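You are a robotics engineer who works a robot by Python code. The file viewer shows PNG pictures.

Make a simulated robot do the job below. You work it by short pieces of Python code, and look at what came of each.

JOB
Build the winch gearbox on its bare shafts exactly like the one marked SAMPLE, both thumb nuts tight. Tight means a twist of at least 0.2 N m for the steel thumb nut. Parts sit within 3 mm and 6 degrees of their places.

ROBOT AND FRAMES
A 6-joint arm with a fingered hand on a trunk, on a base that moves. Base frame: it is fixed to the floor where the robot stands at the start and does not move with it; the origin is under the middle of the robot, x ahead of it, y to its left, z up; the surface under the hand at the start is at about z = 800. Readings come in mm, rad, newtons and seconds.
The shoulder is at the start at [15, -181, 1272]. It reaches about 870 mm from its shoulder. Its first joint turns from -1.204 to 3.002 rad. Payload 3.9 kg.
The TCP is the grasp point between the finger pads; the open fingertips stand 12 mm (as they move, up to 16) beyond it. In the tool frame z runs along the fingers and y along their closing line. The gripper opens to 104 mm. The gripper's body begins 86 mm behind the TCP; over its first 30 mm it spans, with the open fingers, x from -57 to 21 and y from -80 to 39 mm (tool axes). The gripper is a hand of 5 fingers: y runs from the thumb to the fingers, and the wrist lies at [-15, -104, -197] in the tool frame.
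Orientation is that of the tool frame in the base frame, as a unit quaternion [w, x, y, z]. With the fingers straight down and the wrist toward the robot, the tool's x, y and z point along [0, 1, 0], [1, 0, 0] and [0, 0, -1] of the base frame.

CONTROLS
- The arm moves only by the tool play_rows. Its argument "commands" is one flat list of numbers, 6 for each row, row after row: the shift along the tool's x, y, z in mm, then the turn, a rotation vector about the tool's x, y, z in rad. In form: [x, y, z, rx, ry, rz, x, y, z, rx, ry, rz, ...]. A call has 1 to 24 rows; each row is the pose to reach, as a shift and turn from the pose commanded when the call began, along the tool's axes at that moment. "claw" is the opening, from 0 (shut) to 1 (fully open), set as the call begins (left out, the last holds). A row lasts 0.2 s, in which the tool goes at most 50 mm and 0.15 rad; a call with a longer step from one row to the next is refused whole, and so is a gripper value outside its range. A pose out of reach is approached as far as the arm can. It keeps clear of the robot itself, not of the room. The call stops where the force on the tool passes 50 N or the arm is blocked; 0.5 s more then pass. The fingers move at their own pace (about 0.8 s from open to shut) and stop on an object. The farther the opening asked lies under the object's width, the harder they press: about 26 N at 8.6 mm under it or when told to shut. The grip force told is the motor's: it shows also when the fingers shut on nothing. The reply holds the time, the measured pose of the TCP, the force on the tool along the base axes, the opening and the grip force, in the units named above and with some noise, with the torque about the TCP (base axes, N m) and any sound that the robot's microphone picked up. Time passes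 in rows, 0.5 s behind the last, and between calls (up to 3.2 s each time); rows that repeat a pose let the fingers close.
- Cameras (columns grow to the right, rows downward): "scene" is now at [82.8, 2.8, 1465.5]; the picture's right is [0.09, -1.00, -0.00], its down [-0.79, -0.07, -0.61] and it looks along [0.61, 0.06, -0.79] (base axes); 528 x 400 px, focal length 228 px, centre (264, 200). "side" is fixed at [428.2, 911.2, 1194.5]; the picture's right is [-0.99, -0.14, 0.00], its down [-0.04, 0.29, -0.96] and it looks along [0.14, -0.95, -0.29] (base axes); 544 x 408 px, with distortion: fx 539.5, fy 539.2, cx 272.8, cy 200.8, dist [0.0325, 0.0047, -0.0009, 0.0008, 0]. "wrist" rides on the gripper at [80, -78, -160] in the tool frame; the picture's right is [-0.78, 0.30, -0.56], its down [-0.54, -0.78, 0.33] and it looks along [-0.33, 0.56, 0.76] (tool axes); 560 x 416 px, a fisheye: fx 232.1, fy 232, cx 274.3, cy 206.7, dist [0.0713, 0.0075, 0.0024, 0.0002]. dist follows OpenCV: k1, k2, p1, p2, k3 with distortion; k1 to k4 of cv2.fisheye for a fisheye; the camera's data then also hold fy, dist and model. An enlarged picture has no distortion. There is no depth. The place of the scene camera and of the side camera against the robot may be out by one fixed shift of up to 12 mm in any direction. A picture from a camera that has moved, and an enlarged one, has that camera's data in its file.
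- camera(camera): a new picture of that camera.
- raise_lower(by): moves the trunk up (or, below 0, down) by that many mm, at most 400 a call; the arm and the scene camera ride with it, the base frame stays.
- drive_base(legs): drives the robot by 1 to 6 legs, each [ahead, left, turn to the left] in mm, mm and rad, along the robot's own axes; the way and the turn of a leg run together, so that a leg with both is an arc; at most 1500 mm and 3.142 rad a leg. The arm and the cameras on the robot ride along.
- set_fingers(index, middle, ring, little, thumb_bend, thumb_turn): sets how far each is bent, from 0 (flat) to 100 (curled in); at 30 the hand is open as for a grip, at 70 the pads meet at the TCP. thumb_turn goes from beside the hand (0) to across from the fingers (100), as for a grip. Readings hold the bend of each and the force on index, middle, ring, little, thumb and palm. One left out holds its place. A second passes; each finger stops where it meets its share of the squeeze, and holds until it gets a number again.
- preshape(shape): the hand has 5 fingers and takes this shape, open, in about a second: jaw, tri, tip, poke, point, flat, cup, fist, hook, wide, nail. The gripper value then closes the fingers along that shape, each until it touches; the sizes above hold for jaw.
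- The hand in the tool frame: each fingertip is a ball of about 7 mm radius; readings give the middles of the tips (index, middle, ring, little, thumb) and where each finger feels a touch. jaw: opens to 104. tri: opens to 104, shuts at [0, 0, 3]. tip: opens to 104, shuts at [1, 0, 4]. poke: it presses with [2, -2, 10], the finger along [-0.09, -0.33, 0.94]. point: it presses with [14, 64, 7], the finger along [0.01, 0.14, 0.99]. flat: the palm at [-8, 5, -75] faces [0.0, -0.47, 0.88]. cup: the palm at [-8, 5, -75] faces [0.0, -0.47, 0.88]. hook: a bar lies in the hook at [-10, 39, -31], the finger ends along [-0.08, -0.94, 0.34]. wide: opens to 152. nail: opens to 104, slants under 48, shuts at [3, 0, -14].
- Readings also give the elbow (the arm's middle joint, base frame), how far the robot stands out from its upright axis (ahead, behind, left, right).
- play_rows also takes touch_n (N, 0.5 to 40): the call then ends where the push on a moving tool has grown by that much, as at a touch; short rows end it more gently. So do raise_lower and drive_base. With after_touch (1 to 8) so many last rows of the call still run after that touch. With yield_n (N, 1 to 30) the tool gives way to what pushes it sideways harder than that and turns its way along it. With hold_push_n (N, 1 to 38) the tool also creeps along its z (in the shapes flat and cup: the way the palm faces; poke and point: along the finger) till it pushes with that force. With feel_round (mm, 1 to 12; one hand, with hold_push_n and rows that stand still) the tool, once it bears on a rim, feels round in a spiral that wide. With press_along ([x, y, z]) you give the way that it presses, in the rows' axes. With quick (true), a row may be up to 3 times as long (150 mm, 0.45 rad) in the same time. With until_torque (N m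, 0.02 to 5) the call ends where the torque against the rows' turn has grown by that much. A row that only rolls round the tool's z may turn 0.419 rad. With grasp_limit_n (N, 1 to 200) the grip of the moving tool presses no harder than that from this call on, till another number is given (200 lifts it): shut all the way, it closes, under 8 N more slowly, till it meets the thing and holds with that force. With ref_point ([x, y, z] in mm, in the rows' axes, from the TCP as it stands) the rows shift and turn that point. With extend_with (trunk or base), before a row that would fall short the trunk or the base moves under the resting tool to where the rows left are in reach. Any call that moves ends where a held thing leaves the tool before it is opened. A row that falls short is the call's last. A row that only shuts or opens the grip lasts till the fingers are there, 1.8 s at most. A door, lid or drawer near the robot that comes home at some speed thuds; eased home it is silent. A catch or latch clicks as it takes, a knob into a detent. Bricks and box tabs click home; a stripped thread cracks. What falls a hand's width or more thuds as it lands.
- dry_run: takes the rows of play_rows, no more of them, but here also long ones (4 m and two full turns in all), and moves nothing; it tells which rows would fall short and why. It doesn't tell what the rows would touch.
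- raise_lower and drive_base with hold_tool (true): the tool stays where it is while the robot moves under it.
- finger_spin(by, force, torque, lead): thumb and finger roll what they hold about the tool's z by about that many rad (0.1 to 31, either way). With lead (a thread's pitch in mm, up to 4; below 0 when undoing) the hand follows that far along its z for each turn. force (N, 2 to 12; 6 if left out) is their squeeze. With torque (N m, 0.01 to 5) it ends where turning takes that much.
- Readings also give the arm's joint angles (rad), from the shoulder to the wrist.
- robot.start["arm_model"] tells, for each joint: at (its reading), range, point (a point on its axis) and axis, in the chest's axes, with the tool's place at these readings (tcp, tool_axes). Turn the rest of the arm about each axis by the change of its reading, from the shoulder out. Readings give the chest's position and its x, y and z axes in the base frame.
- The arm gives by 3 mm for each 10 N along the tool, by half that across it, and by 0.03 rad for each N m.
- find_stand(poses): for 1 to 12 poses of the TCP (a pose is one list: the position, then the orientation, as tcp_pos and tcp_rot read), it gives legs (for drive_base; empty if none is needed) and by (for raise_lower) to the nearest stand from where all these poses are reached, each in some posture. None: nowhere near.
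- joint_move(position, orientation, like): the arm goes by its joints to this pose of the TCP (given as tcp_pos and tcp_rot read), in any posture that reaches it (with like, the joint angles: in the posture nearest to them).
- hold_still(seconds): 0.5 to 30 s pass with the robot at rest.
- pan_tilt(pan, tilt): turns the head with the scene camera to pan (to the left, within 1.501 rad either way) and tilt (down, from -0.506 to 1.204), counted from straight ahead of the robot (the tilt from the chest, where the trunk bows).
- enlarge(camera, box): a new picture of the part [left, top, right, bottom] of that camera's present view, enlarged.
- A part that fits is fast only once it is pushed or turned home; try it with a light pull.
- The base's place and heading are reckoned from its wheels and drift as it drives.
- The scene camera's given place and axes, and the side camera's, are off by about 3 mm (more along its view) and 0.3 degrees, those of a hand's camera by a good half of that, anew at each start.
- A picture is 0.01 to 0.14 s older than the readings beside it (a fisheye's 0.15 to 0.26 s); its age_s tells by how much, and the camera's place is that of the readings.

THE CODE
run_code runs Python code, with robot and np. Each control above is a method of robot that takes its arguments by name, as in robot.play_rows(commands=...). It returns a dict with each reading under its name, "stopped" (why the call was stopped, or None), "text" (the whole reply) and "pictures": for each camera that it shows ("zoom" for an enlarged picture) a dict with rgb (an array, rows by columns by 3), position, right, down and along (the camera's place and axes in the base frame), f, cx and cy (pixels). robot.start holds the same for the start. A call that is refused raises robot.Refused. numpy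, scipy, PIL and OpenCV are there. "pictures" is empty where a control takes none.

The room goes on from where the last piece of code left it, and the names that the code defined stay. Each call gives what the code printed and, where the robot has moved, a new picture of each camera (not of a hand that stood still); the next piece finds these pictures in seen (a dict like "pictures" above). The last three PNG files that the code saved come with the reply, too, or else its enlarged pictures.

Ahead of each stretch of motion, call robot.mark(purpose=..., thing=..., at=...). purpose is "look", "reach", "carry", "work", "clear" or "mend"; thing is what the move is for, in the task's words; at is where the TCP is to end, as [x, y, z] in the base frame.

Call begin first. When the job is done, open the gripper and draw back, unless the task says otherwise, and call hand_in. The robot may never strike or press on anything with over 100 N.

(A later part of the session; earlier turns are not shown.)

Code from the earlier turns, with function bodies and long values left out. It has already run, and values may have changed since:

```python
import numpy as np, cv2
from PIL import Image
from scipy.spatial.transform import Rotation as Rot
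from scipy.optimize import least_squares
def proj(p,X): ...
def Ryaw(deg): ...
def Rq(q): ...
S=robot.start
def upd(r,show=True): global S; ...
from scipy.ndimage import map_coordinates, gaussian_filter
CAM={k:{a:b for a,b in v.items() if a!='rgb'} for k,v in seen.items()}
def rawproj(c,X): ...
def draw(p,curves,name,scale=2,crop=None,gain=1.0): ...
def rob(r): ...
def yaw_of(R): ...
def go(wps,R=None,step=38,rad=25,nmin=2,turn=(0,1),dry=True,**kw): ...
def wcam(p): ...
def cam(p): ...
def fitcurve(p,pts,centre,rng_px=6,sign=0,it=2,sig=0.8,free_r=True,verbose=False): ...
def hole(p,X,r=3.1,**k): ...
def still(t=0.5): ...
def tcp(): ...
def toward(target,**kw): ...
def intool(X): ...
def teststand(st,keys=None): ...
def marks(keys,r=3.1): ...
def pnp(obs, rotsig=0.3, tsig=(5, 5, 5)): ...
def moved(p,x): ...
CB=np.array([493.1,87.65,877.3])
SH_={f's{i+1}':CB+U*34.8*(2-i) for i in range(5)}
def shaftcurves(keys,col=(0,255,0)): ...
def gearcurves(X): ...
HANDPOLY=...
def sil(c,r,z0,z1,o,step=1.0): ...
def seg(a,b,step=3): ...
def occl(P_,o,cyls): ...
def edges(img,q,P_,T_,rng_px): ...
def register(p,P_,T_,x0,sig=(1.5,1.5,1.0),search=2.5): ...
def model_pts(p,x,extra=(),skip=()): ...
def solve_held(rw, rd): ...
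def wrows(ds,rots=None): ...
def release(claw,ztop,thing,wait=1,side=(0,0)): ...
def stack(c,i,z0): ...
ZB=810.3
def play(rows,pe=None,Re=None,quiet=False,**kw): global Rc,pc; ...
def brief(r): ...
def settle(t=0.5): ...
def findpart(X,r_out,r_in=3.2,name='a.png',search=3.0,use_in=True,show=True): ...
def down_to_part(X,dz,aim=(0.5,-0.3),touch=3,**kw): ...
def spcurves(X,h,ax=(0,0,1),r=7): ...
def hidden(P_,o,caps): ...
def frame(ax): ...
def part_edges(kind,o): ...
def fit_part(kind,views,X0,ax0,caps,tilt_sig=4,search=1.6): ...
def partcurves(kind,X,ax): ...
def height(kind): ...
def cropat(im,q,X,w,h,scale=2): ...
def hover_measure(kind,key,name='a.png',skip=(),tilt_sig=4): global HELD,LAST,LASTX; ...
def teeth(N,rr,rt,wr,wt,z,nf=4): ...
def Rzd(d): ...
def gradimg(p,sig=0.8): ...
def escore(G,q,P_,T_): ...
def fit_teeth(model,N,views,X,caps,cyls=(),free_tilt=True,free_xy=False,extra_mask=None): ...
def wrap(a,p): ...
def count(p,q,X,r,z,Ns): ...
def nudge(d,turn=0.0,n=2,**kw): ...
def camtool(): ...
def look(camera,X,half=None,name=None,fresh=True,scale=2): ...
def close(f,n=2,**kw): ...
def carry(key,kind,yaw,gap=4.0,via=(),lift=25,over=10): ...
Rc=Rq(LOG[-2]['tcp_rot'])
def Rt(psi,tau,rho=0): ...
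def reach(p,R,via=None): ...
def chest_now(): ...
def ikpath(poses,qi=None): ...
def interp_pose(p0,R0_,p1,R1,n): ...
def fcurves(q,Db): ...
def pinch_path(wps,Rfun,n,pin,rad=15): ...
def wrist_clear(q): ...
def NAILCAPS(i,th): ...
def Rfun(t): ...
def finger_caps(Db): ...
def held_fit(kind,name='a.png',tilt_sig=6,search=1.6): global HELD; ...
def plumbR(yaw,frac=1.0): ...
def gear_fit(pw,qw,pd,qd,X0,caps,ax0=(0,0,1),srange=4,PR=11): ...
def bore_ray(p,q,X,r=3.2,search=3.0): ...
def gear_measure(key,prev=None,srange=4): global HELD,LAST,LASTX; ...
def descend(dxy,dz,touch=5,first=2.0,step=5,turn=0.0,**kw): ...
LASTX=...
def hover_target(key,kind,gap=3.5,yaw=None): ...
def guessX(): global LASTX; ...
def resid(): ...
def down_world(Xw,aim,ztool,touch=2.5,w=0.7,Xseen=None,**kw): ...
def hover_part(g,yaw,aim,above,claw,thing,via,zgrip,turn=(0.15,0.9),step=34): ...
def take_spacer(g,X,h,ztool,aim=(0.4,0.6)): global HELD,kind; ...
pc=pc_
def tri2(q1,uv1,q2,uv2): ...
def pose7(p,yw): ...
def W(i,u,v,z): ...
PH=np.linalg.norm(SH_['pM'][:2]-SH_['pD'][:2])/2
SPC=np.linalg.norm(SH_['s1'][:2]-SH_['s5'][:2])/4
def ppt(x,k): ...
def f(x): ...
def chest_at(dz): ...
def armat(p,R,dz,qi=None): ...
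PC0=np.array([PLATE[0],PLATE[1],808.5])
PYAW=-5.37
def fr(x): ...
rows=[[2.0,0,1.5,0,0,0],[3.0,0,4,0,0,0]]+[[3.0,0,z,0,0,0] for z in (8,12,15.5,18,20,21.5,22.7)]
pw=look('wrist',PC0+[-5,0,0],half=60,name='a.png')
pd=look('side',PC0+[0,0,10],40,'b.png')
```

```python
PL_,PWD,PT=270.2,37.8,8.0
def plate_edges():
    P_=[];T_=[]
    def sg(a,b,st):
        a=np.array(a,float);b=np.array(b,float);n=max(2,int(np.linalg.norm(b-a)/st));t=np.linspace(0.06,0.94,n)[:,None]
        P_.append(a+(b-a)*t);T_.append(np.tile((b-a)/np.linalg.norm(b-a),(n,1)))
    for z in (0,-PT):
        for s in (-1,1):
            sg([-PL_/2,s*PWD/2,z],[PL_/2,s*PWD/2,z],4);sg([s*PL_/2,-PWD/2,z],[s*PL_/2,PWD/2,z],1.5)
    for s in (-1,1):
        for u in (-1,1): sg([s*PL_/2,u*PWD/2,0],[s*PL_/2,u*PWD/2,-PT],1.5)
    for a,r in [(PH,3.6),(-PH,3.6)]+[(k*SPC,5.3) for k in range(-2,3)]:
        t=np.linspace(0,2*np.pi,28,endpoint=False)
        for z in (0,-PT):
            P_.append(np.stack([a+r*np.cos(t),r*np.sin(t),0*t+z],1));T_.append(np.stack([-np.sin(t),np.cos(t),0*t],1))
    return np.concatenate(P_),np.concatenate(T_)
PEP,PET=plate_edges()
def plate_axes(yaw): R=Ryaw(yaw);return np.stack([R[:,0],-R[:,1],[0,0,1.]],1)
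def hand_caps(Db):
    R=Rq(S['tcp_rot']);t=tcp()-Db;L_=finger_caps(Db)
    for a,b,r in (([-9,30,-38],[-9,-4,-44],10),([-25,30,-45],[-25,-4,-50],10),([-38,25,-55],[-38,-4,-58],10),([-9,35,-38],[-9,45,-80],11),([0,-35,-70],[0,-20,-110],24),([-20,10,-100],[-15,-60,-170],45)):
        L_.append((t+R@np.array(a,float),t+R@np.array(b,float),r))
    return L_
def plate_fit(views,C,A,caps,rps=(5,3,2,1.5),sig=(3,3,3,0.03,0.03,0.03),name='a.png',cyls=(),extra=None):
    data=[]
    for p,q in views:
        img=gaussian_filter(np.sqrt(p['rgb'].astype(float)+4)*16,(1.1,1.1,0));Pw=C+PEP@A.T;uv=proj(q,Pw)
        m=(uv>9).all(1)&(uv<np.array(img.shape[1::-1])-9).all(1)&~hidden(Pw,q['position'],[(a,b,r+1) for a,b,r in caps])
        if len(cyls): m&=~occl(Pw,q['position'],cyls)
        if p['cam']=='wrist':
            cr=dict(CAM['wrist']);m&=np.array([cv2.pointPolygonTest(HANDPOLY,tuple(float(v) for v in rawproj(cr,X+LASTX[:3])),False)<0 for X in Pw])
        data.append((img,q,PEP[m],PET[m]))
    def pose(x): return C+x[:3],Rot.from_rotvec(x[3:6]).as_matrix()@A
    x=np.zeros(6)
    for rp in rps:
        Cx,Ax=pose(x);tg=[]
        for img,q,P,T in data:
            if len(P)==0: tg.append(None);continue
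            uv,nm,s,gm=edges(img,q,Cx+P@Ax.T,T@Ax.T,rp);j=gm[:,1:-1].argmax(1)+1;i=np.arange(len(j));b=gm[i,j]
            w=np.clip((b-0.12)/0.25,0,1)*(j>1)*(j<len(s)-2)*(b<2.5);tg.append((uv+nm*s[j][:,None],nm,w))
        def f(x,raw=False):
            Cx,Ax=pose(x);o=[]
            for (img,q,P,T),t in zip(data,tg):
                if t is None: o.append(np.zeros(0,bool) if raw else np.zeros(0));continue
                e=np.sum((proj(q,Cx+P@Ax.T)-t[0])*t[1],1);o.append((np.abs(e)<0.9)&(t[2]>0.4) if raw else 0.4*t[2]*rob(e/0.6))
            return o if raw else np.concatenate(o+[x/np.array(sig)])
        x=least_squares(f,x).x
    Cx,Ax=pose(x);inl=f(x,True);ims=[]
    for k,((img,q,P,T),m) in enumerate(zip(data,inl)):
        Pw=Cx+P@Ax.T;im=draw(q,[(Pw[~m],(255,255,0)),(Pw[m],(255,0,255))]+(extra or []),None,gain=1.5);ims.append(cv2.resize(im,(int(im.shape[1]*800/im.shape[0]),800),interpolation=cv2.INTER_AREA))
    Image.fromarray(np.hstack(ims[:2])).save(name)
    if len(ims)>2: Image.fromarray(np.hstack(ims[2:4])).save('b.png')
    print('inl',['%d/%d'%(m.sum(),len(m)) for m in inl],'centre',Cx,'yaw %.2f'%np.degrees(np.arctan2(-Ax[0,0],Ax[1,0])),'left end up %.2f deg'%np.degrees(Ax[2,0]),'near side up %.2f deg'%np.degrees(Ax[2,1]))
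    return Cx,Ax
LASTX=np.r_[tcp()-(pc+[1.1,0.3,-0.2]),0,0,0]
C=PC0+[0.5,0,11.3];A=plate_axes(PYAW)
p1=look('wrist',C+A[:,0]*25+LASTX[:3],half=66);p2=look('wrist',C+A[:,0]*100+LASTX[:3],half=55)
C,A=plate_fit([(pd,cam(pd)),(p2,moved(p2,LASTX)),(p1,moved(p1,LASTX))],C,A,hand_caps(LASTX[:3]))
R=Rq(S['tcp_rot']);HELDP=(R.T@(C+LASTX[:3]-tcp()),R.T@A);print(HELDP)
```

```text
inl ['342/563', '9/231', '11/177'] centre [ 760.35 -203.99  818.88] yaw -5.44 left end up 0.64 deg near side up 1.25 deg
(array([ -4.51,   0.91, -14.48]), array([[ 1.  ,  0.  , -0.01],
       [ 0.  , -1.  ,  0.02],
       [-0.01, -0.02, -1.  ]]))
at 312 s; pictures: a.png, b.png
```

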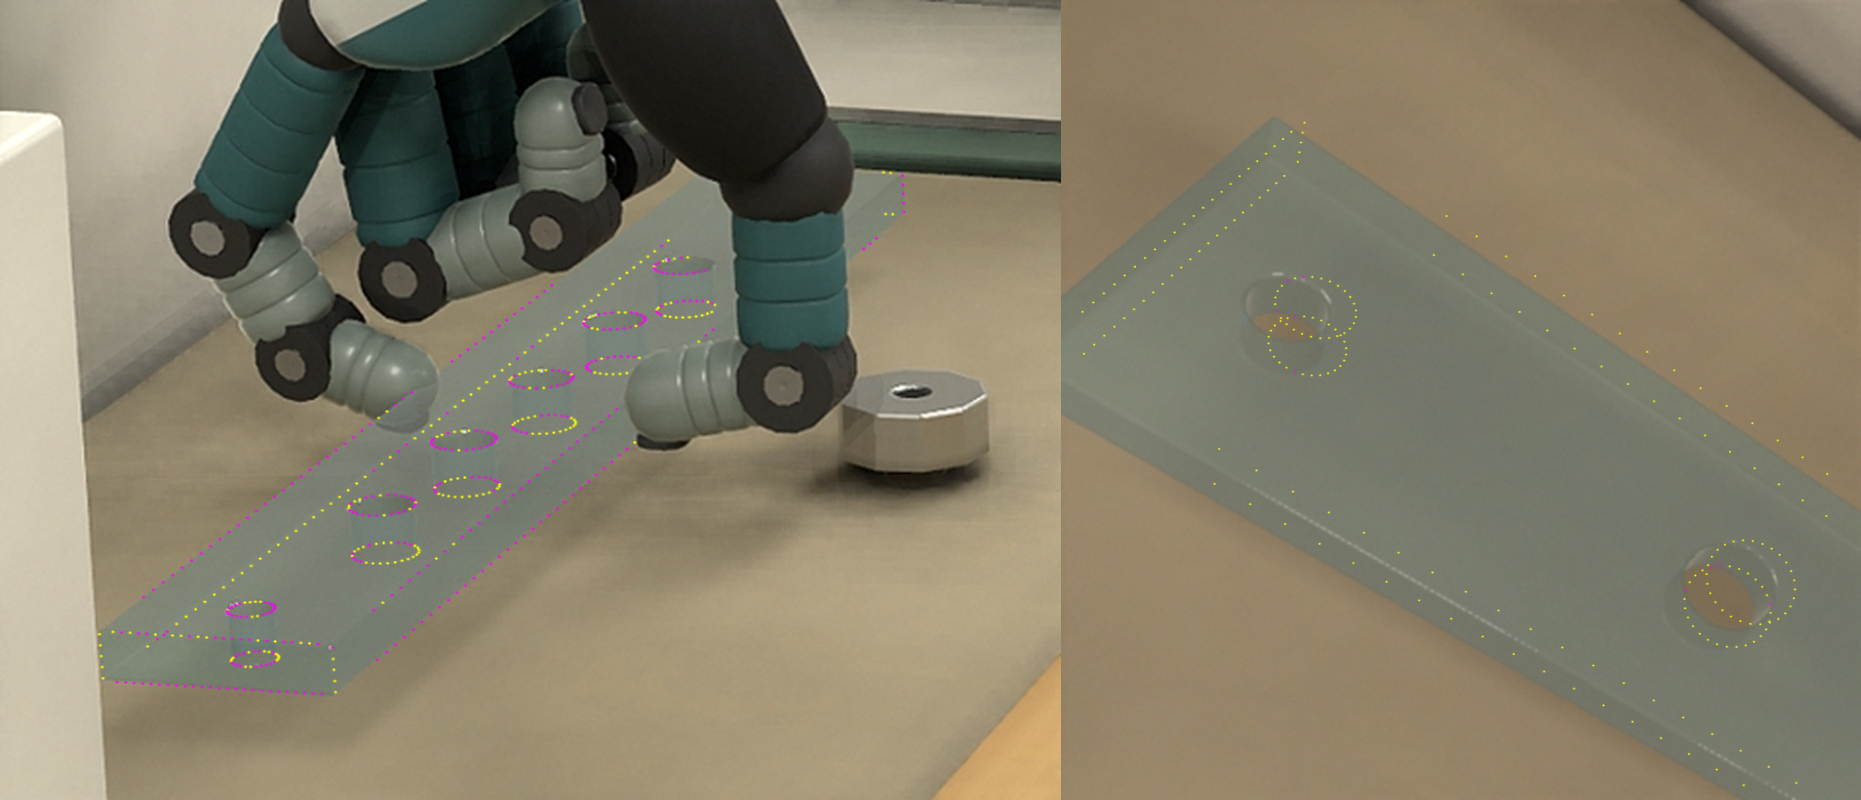

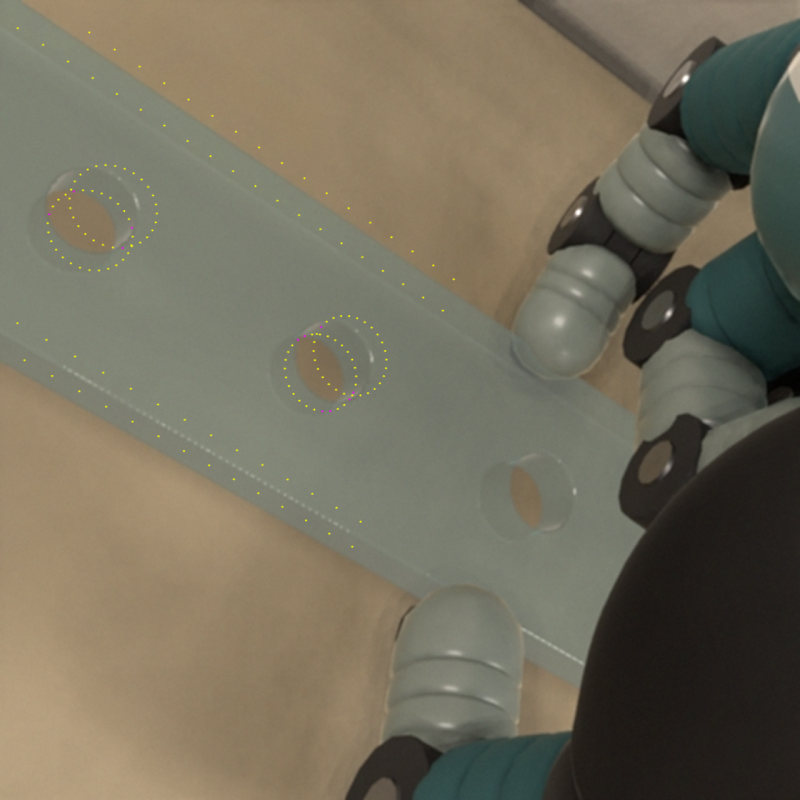

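```python
t0_=tcp()
r=robot.raise_lower(by=90);upd(r,False);brief(r)
print(r['stopped'],tcp()-t0_,yaw_of(Rq(S['tcp_rot'])),S['chest position'],S['chest axes'],S['trunk travel left (down, up)'],S['joint angles'],S['finger forces'])
print(Rq(S['tcp_rot']))
```

```text
t 313.4 | pos [760.8, -199.9, 892.2] cmd [ 758.81 -199.72  804.6 ] | F [0.5, -0.4, -0.4] | w 33.3 gf 8.2 ff [7.2, 0.0, 0.0, 0.0, 7.1, 0.0] | tips [1.9, 23.9, -14.6] [1.6, -24.4, -14.9]
   > touch: [[2.0, 19.2, -12.8], -, -, -, [-0.2, -19.2, -12.3]]
None [ 0.4 -0.1 87.8] -5.429446305920108 [-18.0, 188.4, 1265.5] [[0.8995, 0.4362, -0.023], [-0.4362, 0.8998, 0.0045], [0.0227, 0.006, 0.9997]] [-370.0, 87.0] [0.833, 0.773, 0.0, 0.59, 0.557, -0.922, -0.094] [7.2, 0.0, 0.0, 0.0, 7.1, 0.0]
[[ 0.09  1.   -0.  ]
 [ 1.   -0.09  0.  ]
 [ 0.   -0.   -1.  ]]
at 313 s; pictures: scene, wrist, side
```

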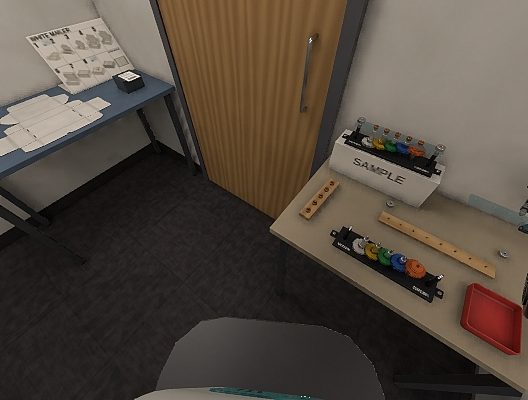

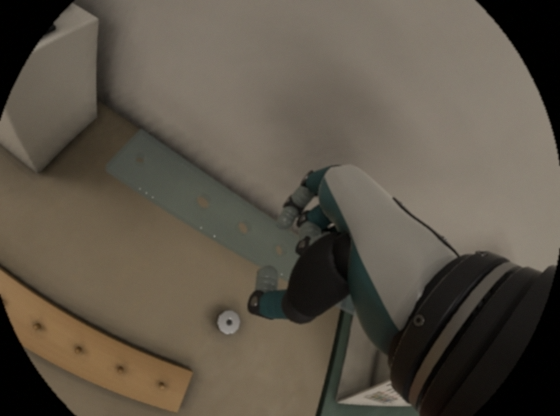

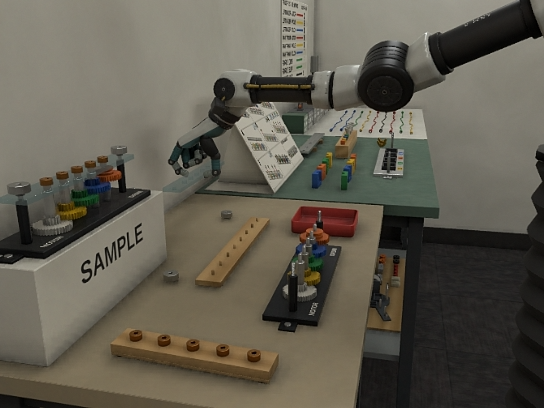

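```python
pc[2]=893.6
Agoal=plate_axes(-5.33);dR=Agoal@A.T;Rg=dR@Rc;print(np.degrees(Rot.from_matrix(dR).as_rotvec()))
t=np.array([491.3,91.2,883.8])
r=go([[680,-160,894],[t[0]+45,t[1]-25,893],[t[0],t[1],893],t],R=Rg,rad=40,step=30)
if r is not None:
    settle();print(S['finger forces'],S['joint angles'])
    C=np.r_[SH_['s3'][:2],898.1];A=Agoal.copy()
    pd=look('side',C+A[:,0]*30,62,'b.png');ps=look('scene',C-[0,0,10],62,'c.png')
```

```text
[-0.75 -1.19  0.11]
t 318.1 | pos [491.8, 91.0, 882.6] cmd [491.3  91.2 883.8] | F [-0.1, -0.1, -1.6] | w 33.3 gf 7.6 ff [6.9, 0.0, 0.0, 0.1, 6.9, 0.0] | tips [1.9, 23.9, -14.6] [1.6, -24.4, -14.9]
   > touch: [[1.1, 19.1, -13.0], -, -, -, [-0.6, -18.5, -12.0]]
[6.9, 0.1, 0.1, 0.1, 6.9, 0.1] [-0.051, 0.155, 0.0, 2.157, -0.211, -1.525, 0.546]
at 319 s; pictures: scene, wrist, side, b.png, c.png
```

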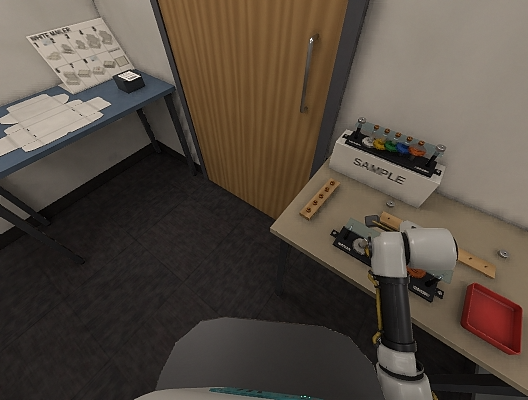

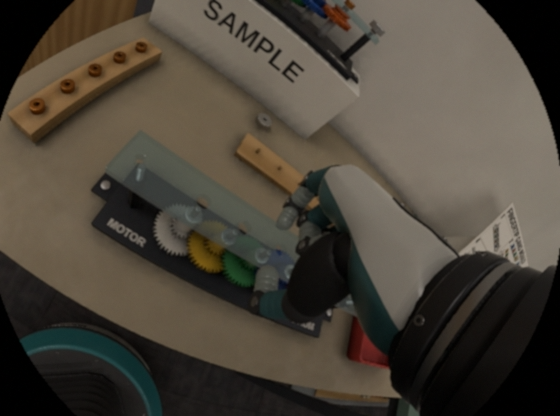

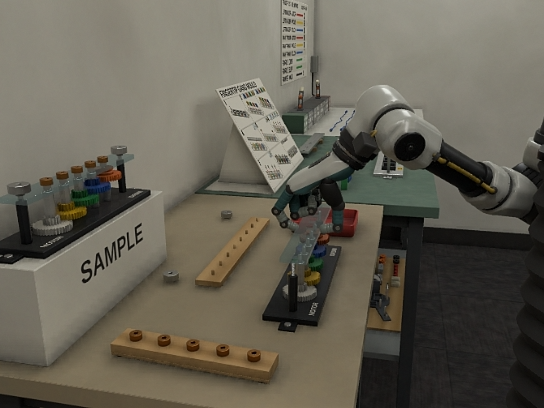

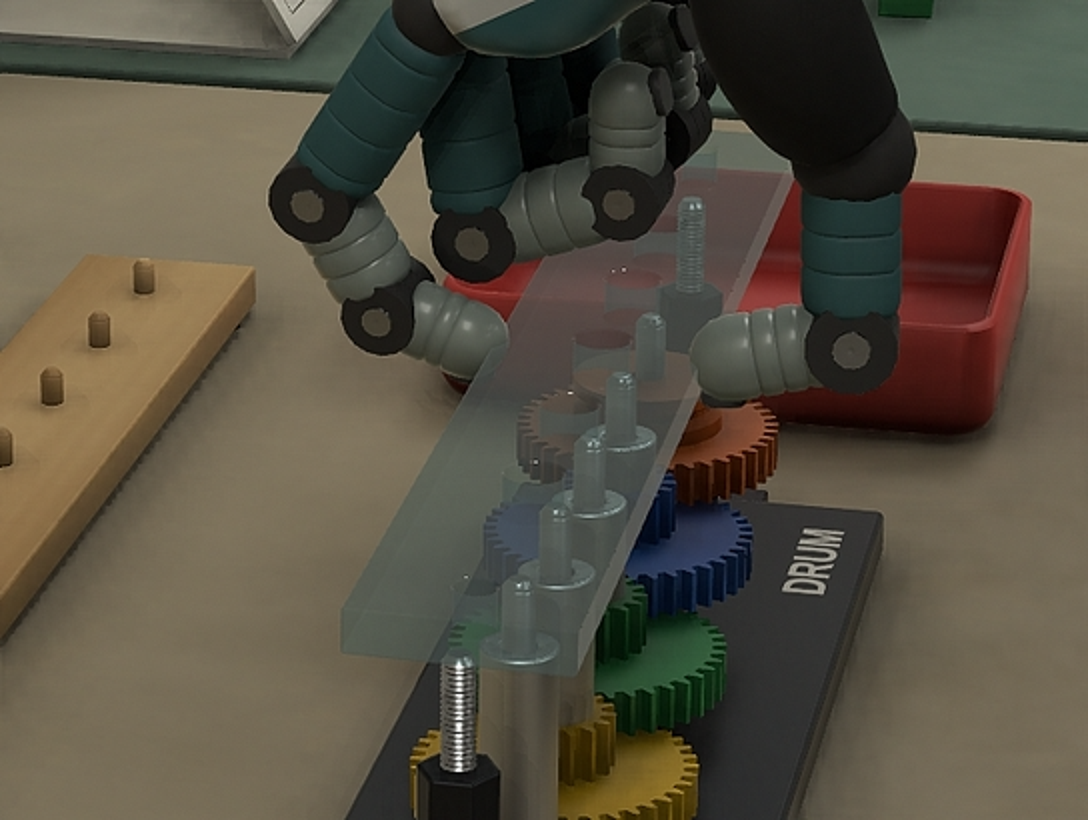

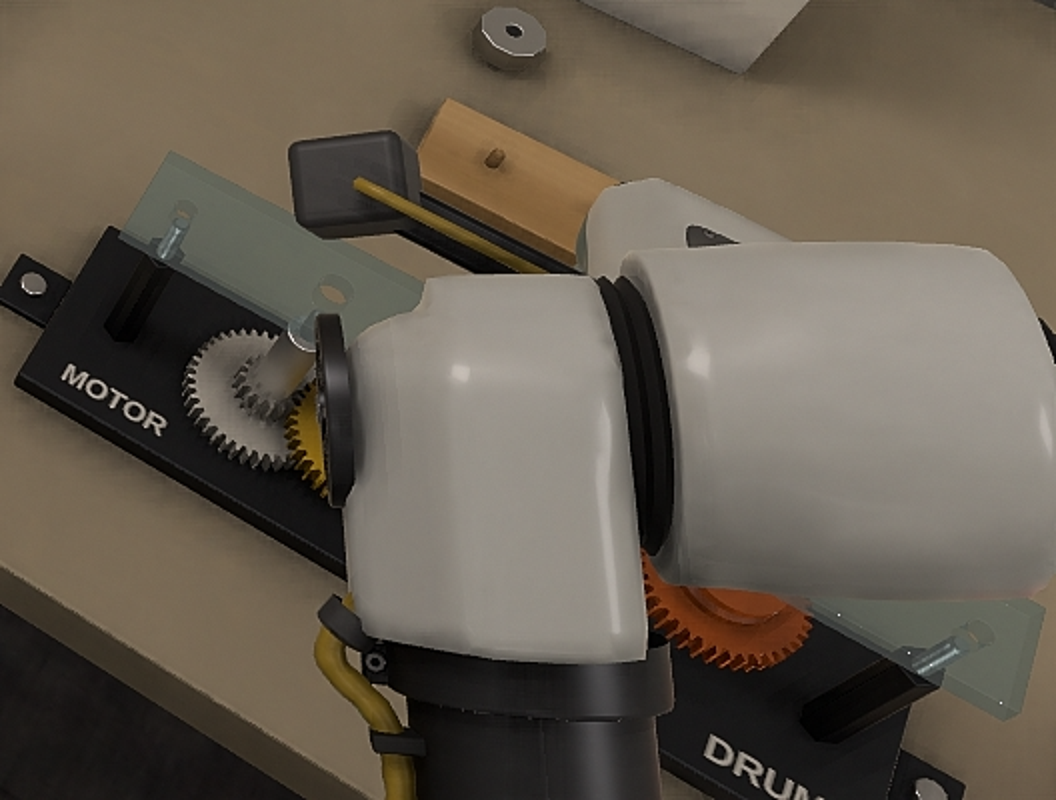

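```python
def base_edges():
    cb=np.r_[CB[:2],ZB];out=[]
    return cb
def reg_plate(p,x0):
    o=moved(p,x0)['position'];PP_=[];TT_=[]
    for k in ('pM','s1','s2'):
        c=SH_[k];a,b=sil(c,3 if k[0]=='s' else 2.9,c[2]-(11 if k[0]=='s' else 18),c[2]-2.5,o,0.5);PP_.append(a);TT_.append(b)
        if k[0]=='s':
            t=np.linspace(0,2*np.pi,40,endpoint=False);PP_.append(np.stack([c[0]+6.8*np.cos(t),c[1]+6.8*np.sin(t),0*t+ZB+53.9],1));TT_.append(np.stack([-np.sin(t),np.cos(t),0*t],1))
    return register(p,np.concatenate(PP_),np.concatenate(TT_),x0,search=2.6)
def plate_measure(C,A):
    global LASTX
    guessX()
    pw=look('wrist',(SH_['pM']+SH_['s1'])/2+[0,0,0]+LASTX[:3],half=62)
    x1,Pm,inl=reg_plate(pw,LASTX);LASTX=x1;print('reg',x1[:3],'inl %.2f/%d'%(inl.mean(),len(inl)),'residual',resid())
    pd=look('side',C+A[:,0]*45,58)
    ex=shaftcurves(['pM','pD','s1','s2'],(0,255,255))
    C,A=plate_fit([(pd,cam(pd)),(pw,moved(pw,x1))],C,A,hand_caps(x1[:3]),rps=(8,5,3,2,1.5),extra=ex)
    eM=C+A@[PH,0,-PT]-SH_['pM'];eD=C+A@[-PH,0,-PT]-SH_['pD'];print('hole off post M',eM,'D',eD)
    return C,A,eM,eD
C,A,eM,eD=plate_measure(C,A)
```

```text
reg [-0.75 -0.66 -0.55] inl 0.53/190 residual [-0.2  -1.24 -0.2 ]
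inl ['164/573', '38/251'] centre [493.75  87.92 897.16] yaw -5.51 left end up -0.37 deg near side up -1.93 deg
hole off post M [1.28 0.16 3.28] D [0.54 0.23 4.85]
at 319 s; pictures: a.png
```

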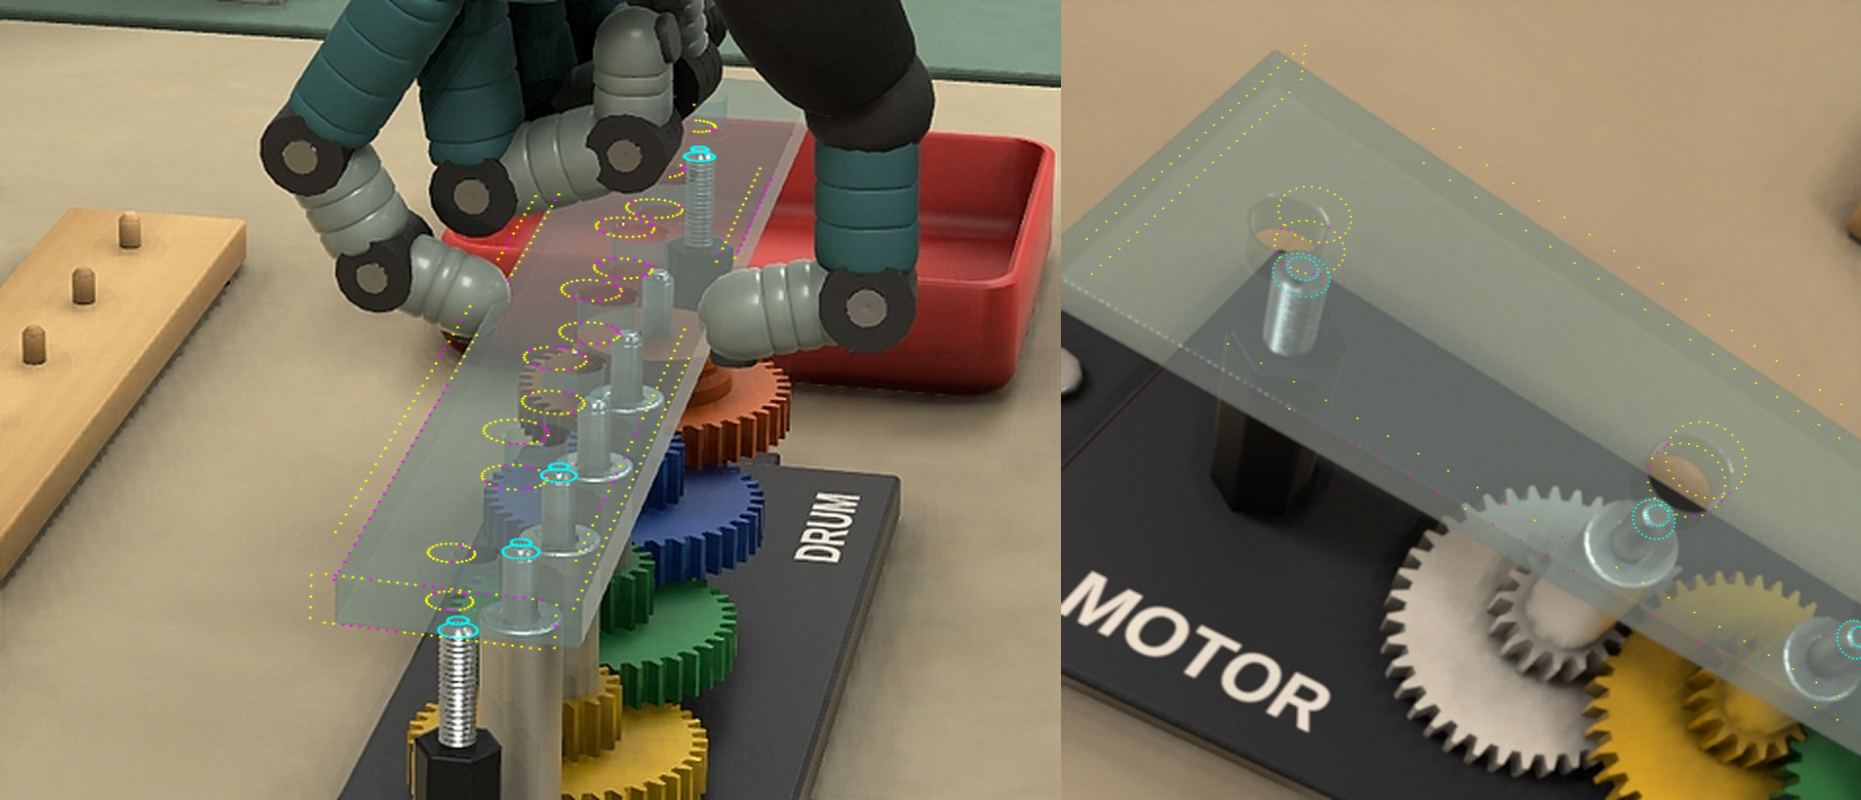

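```python
def enh(p,name,g=1.8,scale=2):
    im=p['rgb'].astype(float);im=np.clip((im-im.mean())*g+125,0,255).astype(np.uint8)
    Image.fromarray(cv2.resize(im,None,fx=scale,fy=scale,interpolation=cv2.INTER_CUBIC)).save(name)
def plate_pics():
    global pa,pb,pw
    pa=look('side',SH_['pM']+[0,0,6],24);enh(pa,'a.png')
    pb=look('side',SH_['pD']+[0,0,6],20);enh(pb,'b.png')
    pw=look('wrist',(SH_['pM']+SH_['s1'])/2+[0,0,0]+LASTX[:3],half=62);enh(pw,'c.png')
plate_pics()
```

```text
at 319 s; pictures: a.png, b.png, c.png
```

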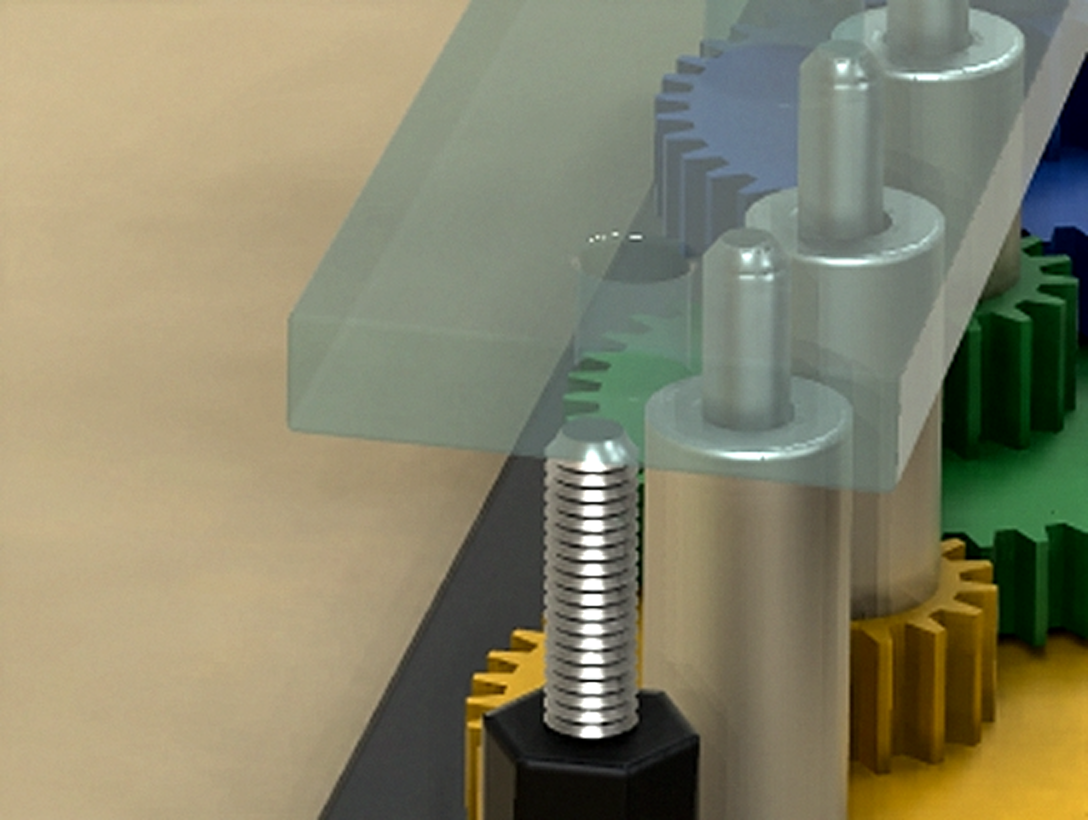

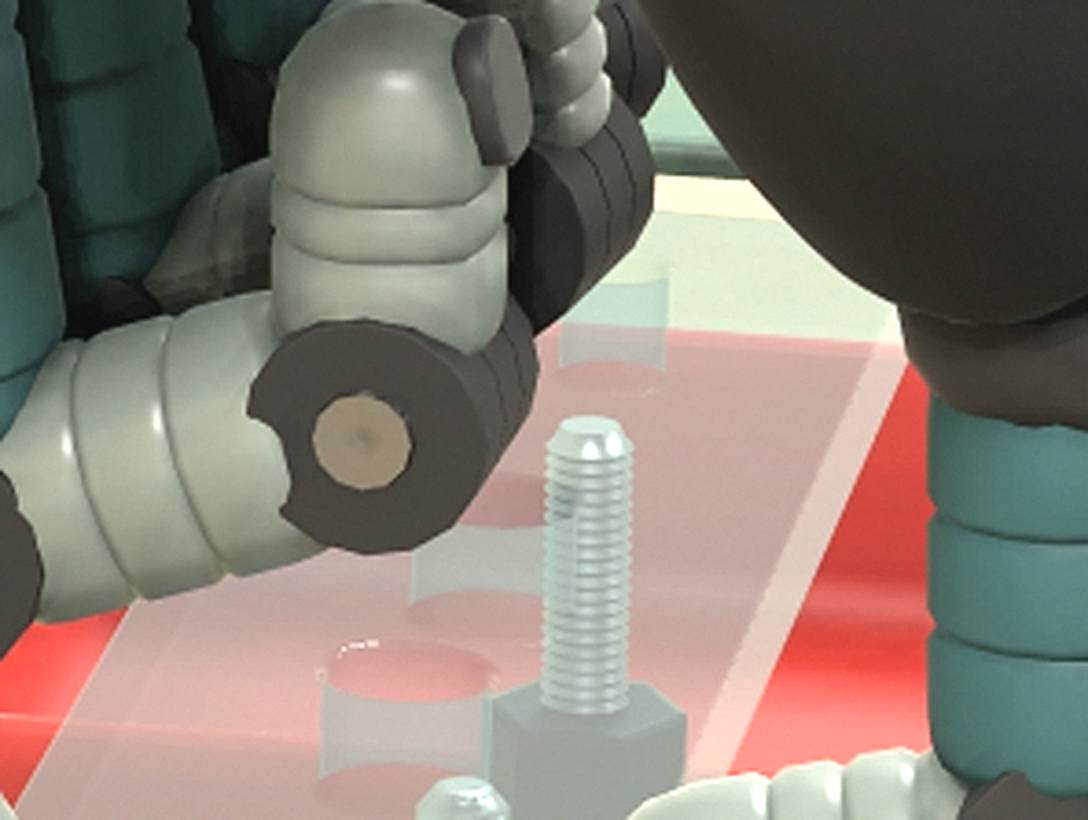

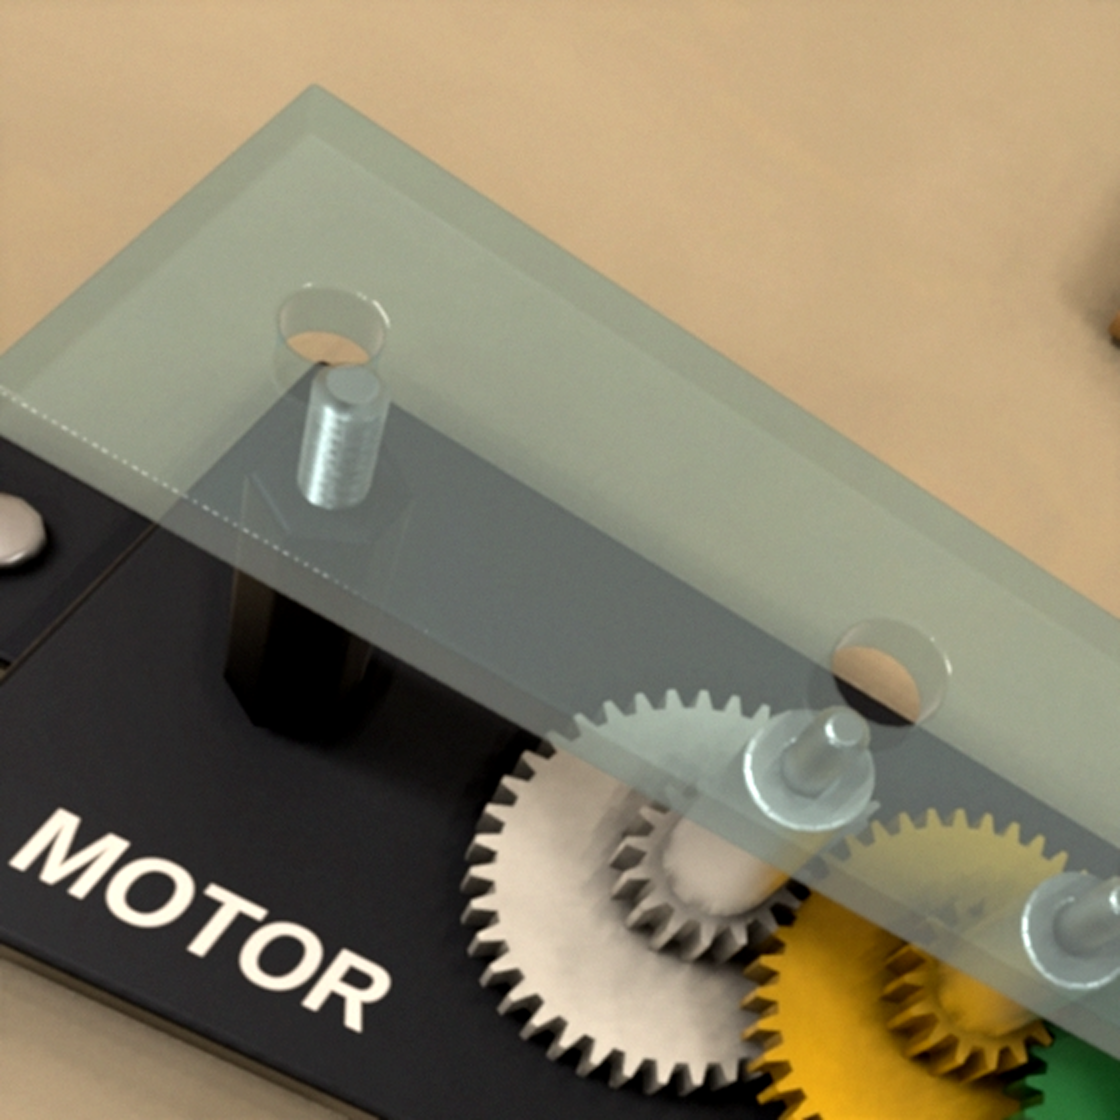

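```python
def plate_manual(oa,ob,oc,C0,A0):
    qa,qb=cam(pa),cam(pb)
    def P(k,C_,A_): return (SH_[k] if isinstance(k,str) else (np.array(k[1]) if k[0]=='w' else C_+A_@np.array(k,float)))
    def f(x):
        C_=C0+x[:3];A_=Rot.from_rotvec(x[3:6]).as_matrix()@A0;qw=moved(pw,np.r_[LASTX[:3]+x[6:9],0,0,0]);o=[]
        for k,uv in oa: o.append(proj(qa,P(k,C_,A_))+x[9:11]-np.array(uv)/2)
        for k,uv in ob: o.append(proj(qb,P(k,C_,A_))+x[11:13]-np.array(uv)/2)
        for k,uv in oc: o.append(proj(qw,P(k,C_,A_))-np.array(uv)/2)
        return np.r_[np.concatenate([np.ravel(v) for v in o]),x[6:9]/[2,2,0.7],x[9:13]/1.5]
    r_=least_squares(f,np.zeros(13));x=r_.x;C_=C0+x[:3];A_=Rot.from_rotvec(x[3:6]).as_matrix()@A0
    print('res',r_.fun.round(1));print('centre',C_,'yaw %.2f'%np.degrees(np.arctan2(-A_[0,0],A_[1,0])),'left end up %.2f deg'%np.degrees(A_[2,0]),'near side up %.2f deg'%np.degrees(A_[2,1]),'wrist shift',x[6:9])
    eM=C_+A_@[PH,0,-PT]-SH_['pM'];eD=C_+A_@[-PH,0,-PT]-SH_['pD'];print('hole off post M',eM,'D',eD)
    return C_,A_,eM,eD
h=PL_/2;w=PWD/2
oa=[((h,-w,0),(289,317)),((h,-w,-PT),(289,428)),((h,w,0),(899,374)),((h,w,-PT),(896,491)),((PH,0,0),(635,258)),('pM',(592,431))]
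ob=[((-PH,0,0),(616,264)),((-PH,0,-PT),(612,378)),('pD',(589,425)),((-SPC,0,0),(408,671))]
oc=[((h,-w,0),(315,84)),((h,-w,-PT),(310,135)),((PH,0,0),(334,327)),('pM',(352,385)),((2*SPC,0,0),(891,671)),('s1',(843,729)),(('w',np.r_[SH_['s1'][:2],ZB+54]),(809,769))]
C,A,eM,eD=plate_manual(oa,ob,oc,np.r_[SH_['s3'][:2],898.1],Agoal)
```

```text
res [-0.1 -2.8 -0.9  2.2  0.2 -1.2  0.   1.4 -0.   0.2  0.5 -0.5 -0.   0.2 -0.   0.1 -0.4 -0.5 -0.1 -0.5  0.8 -0.3 -0.2  1.7 -1.4 -0.4 -0.  -0.4  0.2  0.3  1.4
 -0.3 -0.5 -0.7  0.1  0.1  0.1  0.3  1.3  0.8  1. ]
centre [490.9   88.98 897.05] yaw -5.10 left end up 0.12 deg near side up -0.78 deg wrist shift [0.2  0.21 0.09]
hole off post M [-2.58  1.38  4.2 ] D [-1.59  1.29  3.7 ]
at 319 s; pictures: none, as the robot has not moved
```

```python
PT=7.6
nudge([1.9,-1.2,-1.5],-0.23);guessX()
plate_pics()
```

```text
asked [ 1.9 -1.2 -1.5] reading moved [ 1.6 -1.2 -1. ] dq [-5.  6. -7. -4. 19.  7.] ff [6.9, 0.0, 0.1, 0.0, 6.8, 0.0] F [-0.3, -0.24, -0.84]
at 320 s; pictures: scene, wrist, side, a.png, b.png, c.png
```

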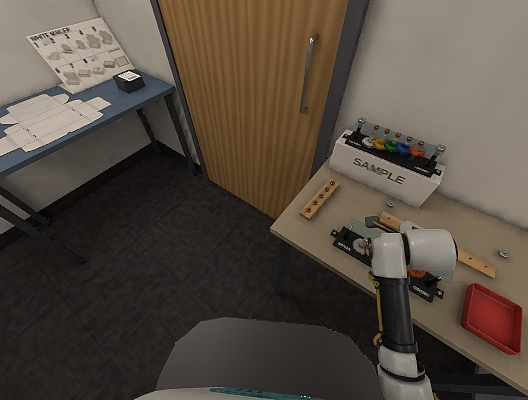

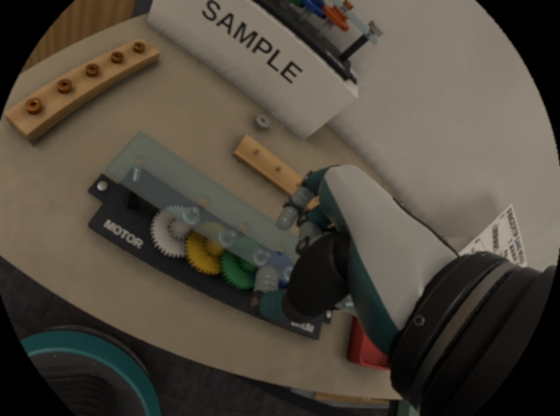

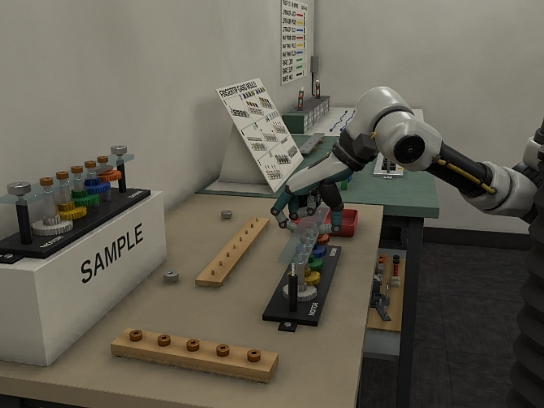

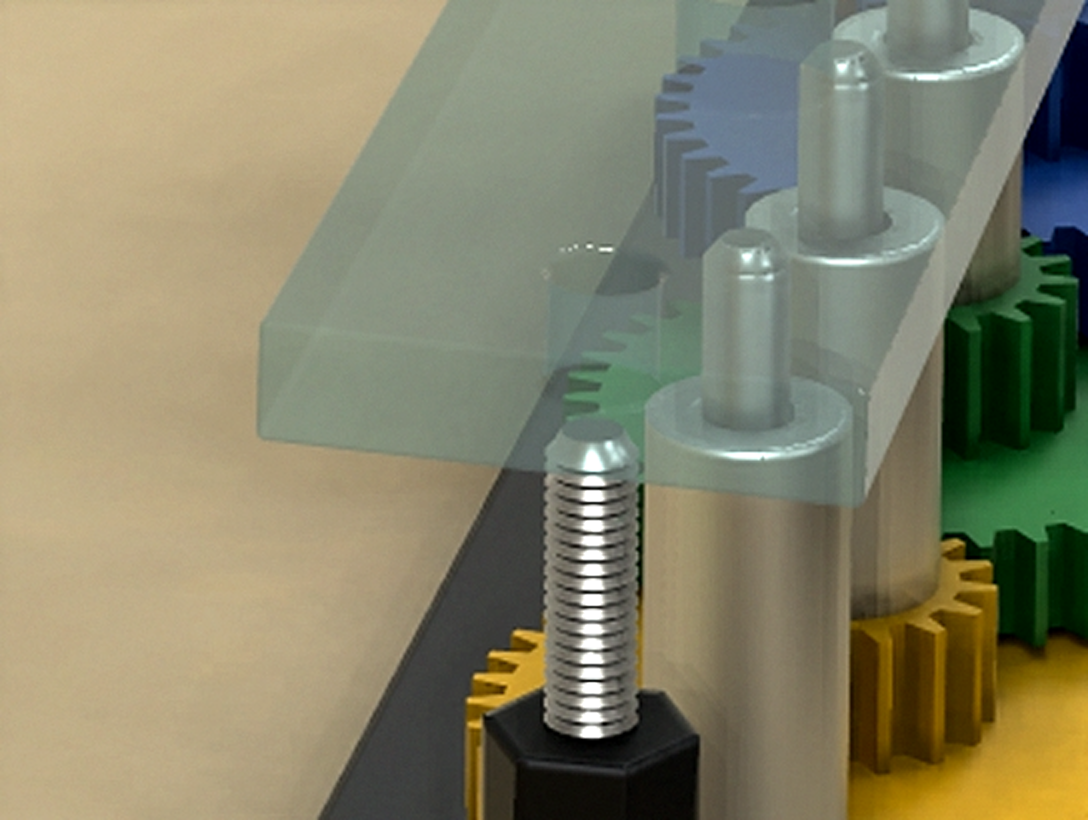

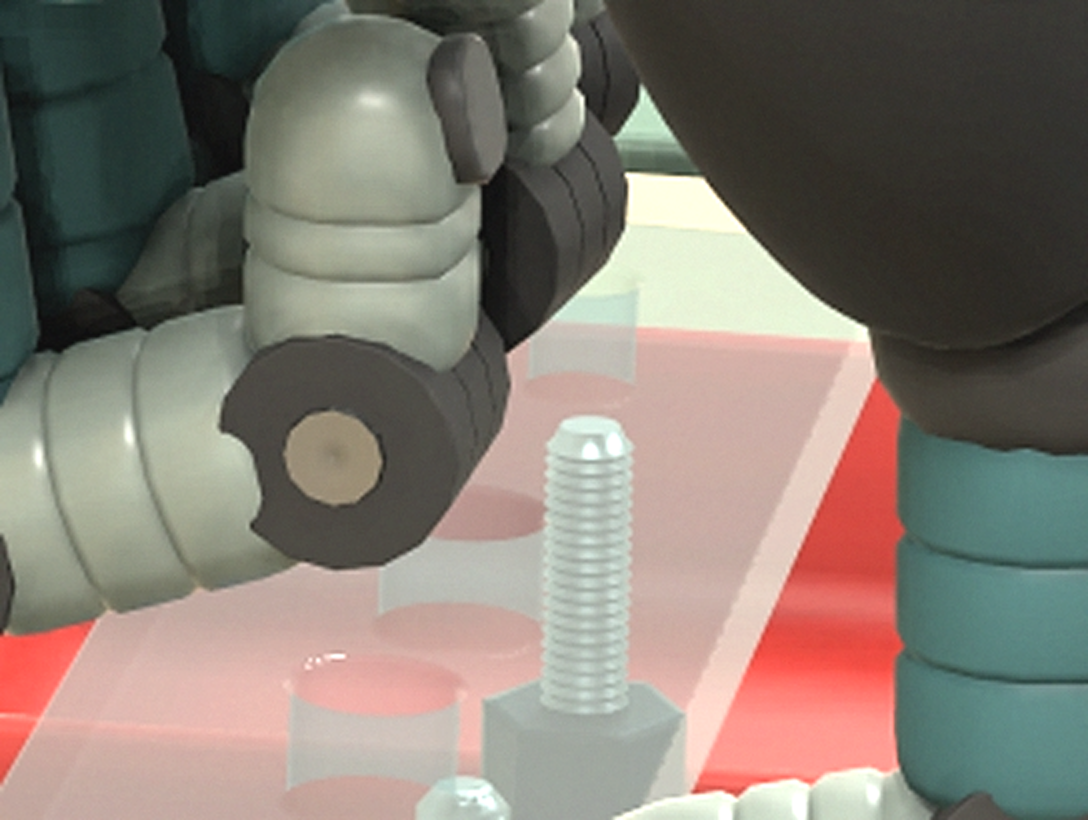

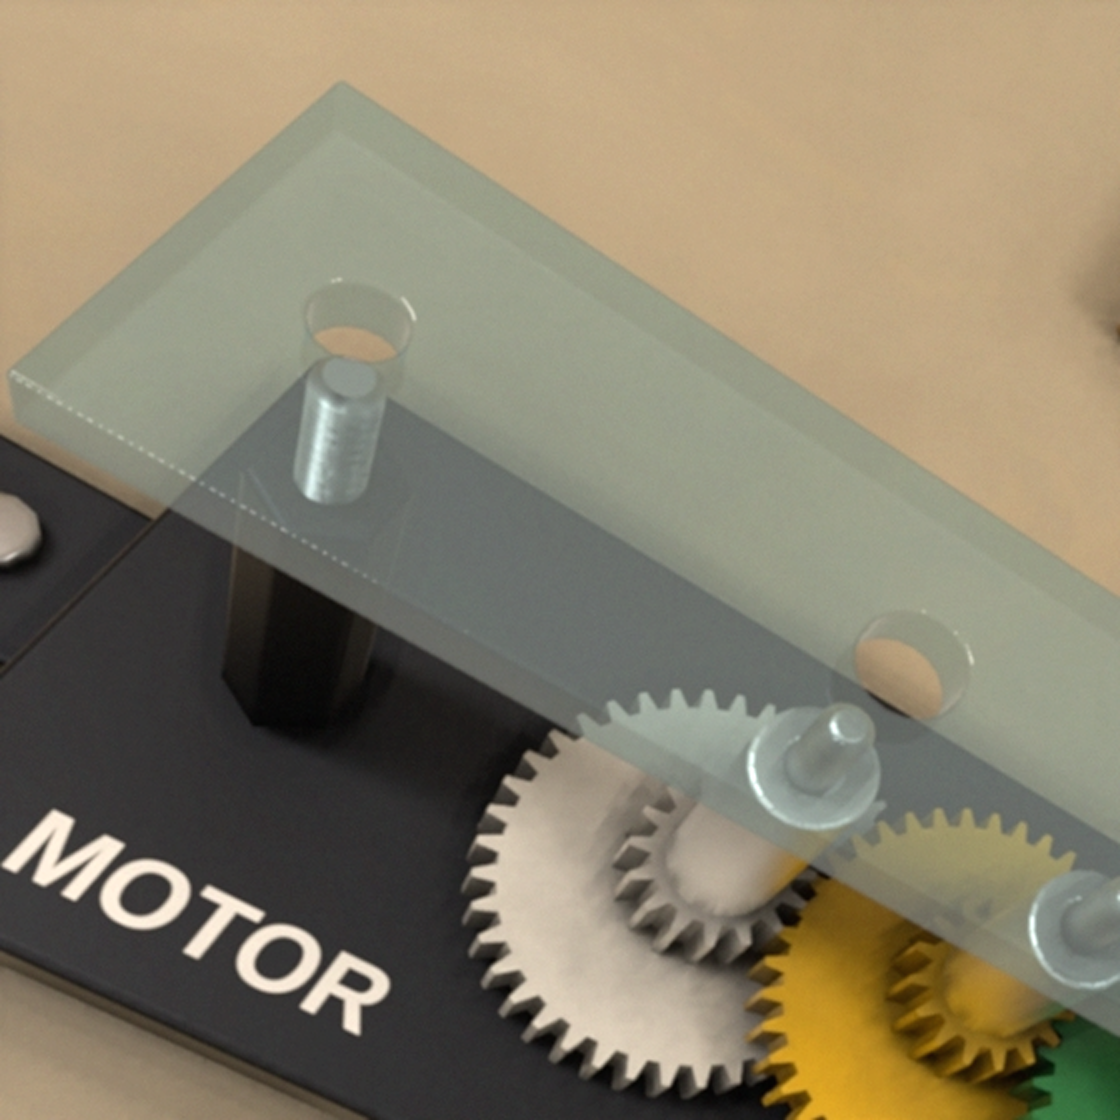

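```python
oa=[((h,-w,0),(261,325)),((h,-w,-PT),(259,436)),((h,w,0),(868,391)),((h,w,-PT),(864,507)),((PH,0,0),(606,270)),('pM',(592,431))]
ob=[((-PH,0,0),(585,274)),((-PH,0,-PT),(581,388)),('pD',(589,425)),((-SPC,0,0),(376,685))]
oc=[((h,-w,0),(342,81)),((h,-w,-PT),(336,132)),((h,w,0),(9,374)),((PH,0,0),(360,323)),('pM',(350,378)),((2*SPC,0,0),(912,665)),('s1',(848,727)),(('w',np.r_[SH_['s1'][:2],ZB+54]),(813,767))]
C,A,eM,eD=plate_manual(oa,ob,oc,C,A)
```

```text
res [-0.3 -1.2 -0.7  0.5  0.5 -0.5  0.1 -0.7 -0.1  1.5  0.4 -0.5  0.3  1.6 -0.3 -1.5 -0.5 -0.6 -0.  -0.2  0.9  0.3  0.7  0.7 -0.7  1.1 -1.2 -0.8 -0.  -0.2 -0.2
 -0.6  1.1 -0.5 -0.4 -0.2 -0.   0.9  0.2  0.3  1.3  0.7  0.9]
centre [492.91  87.54 895.49] yaw -5.06 left end up 0.06 deg near side up -1.52 deg wrist shift [-0.06  1.77  0.13]
hole off post M [-0.55 -0.06  2.93] D [ 0.57 -0.17  2.66]
at 320 s; pictures: none, as the robot has not moved
```

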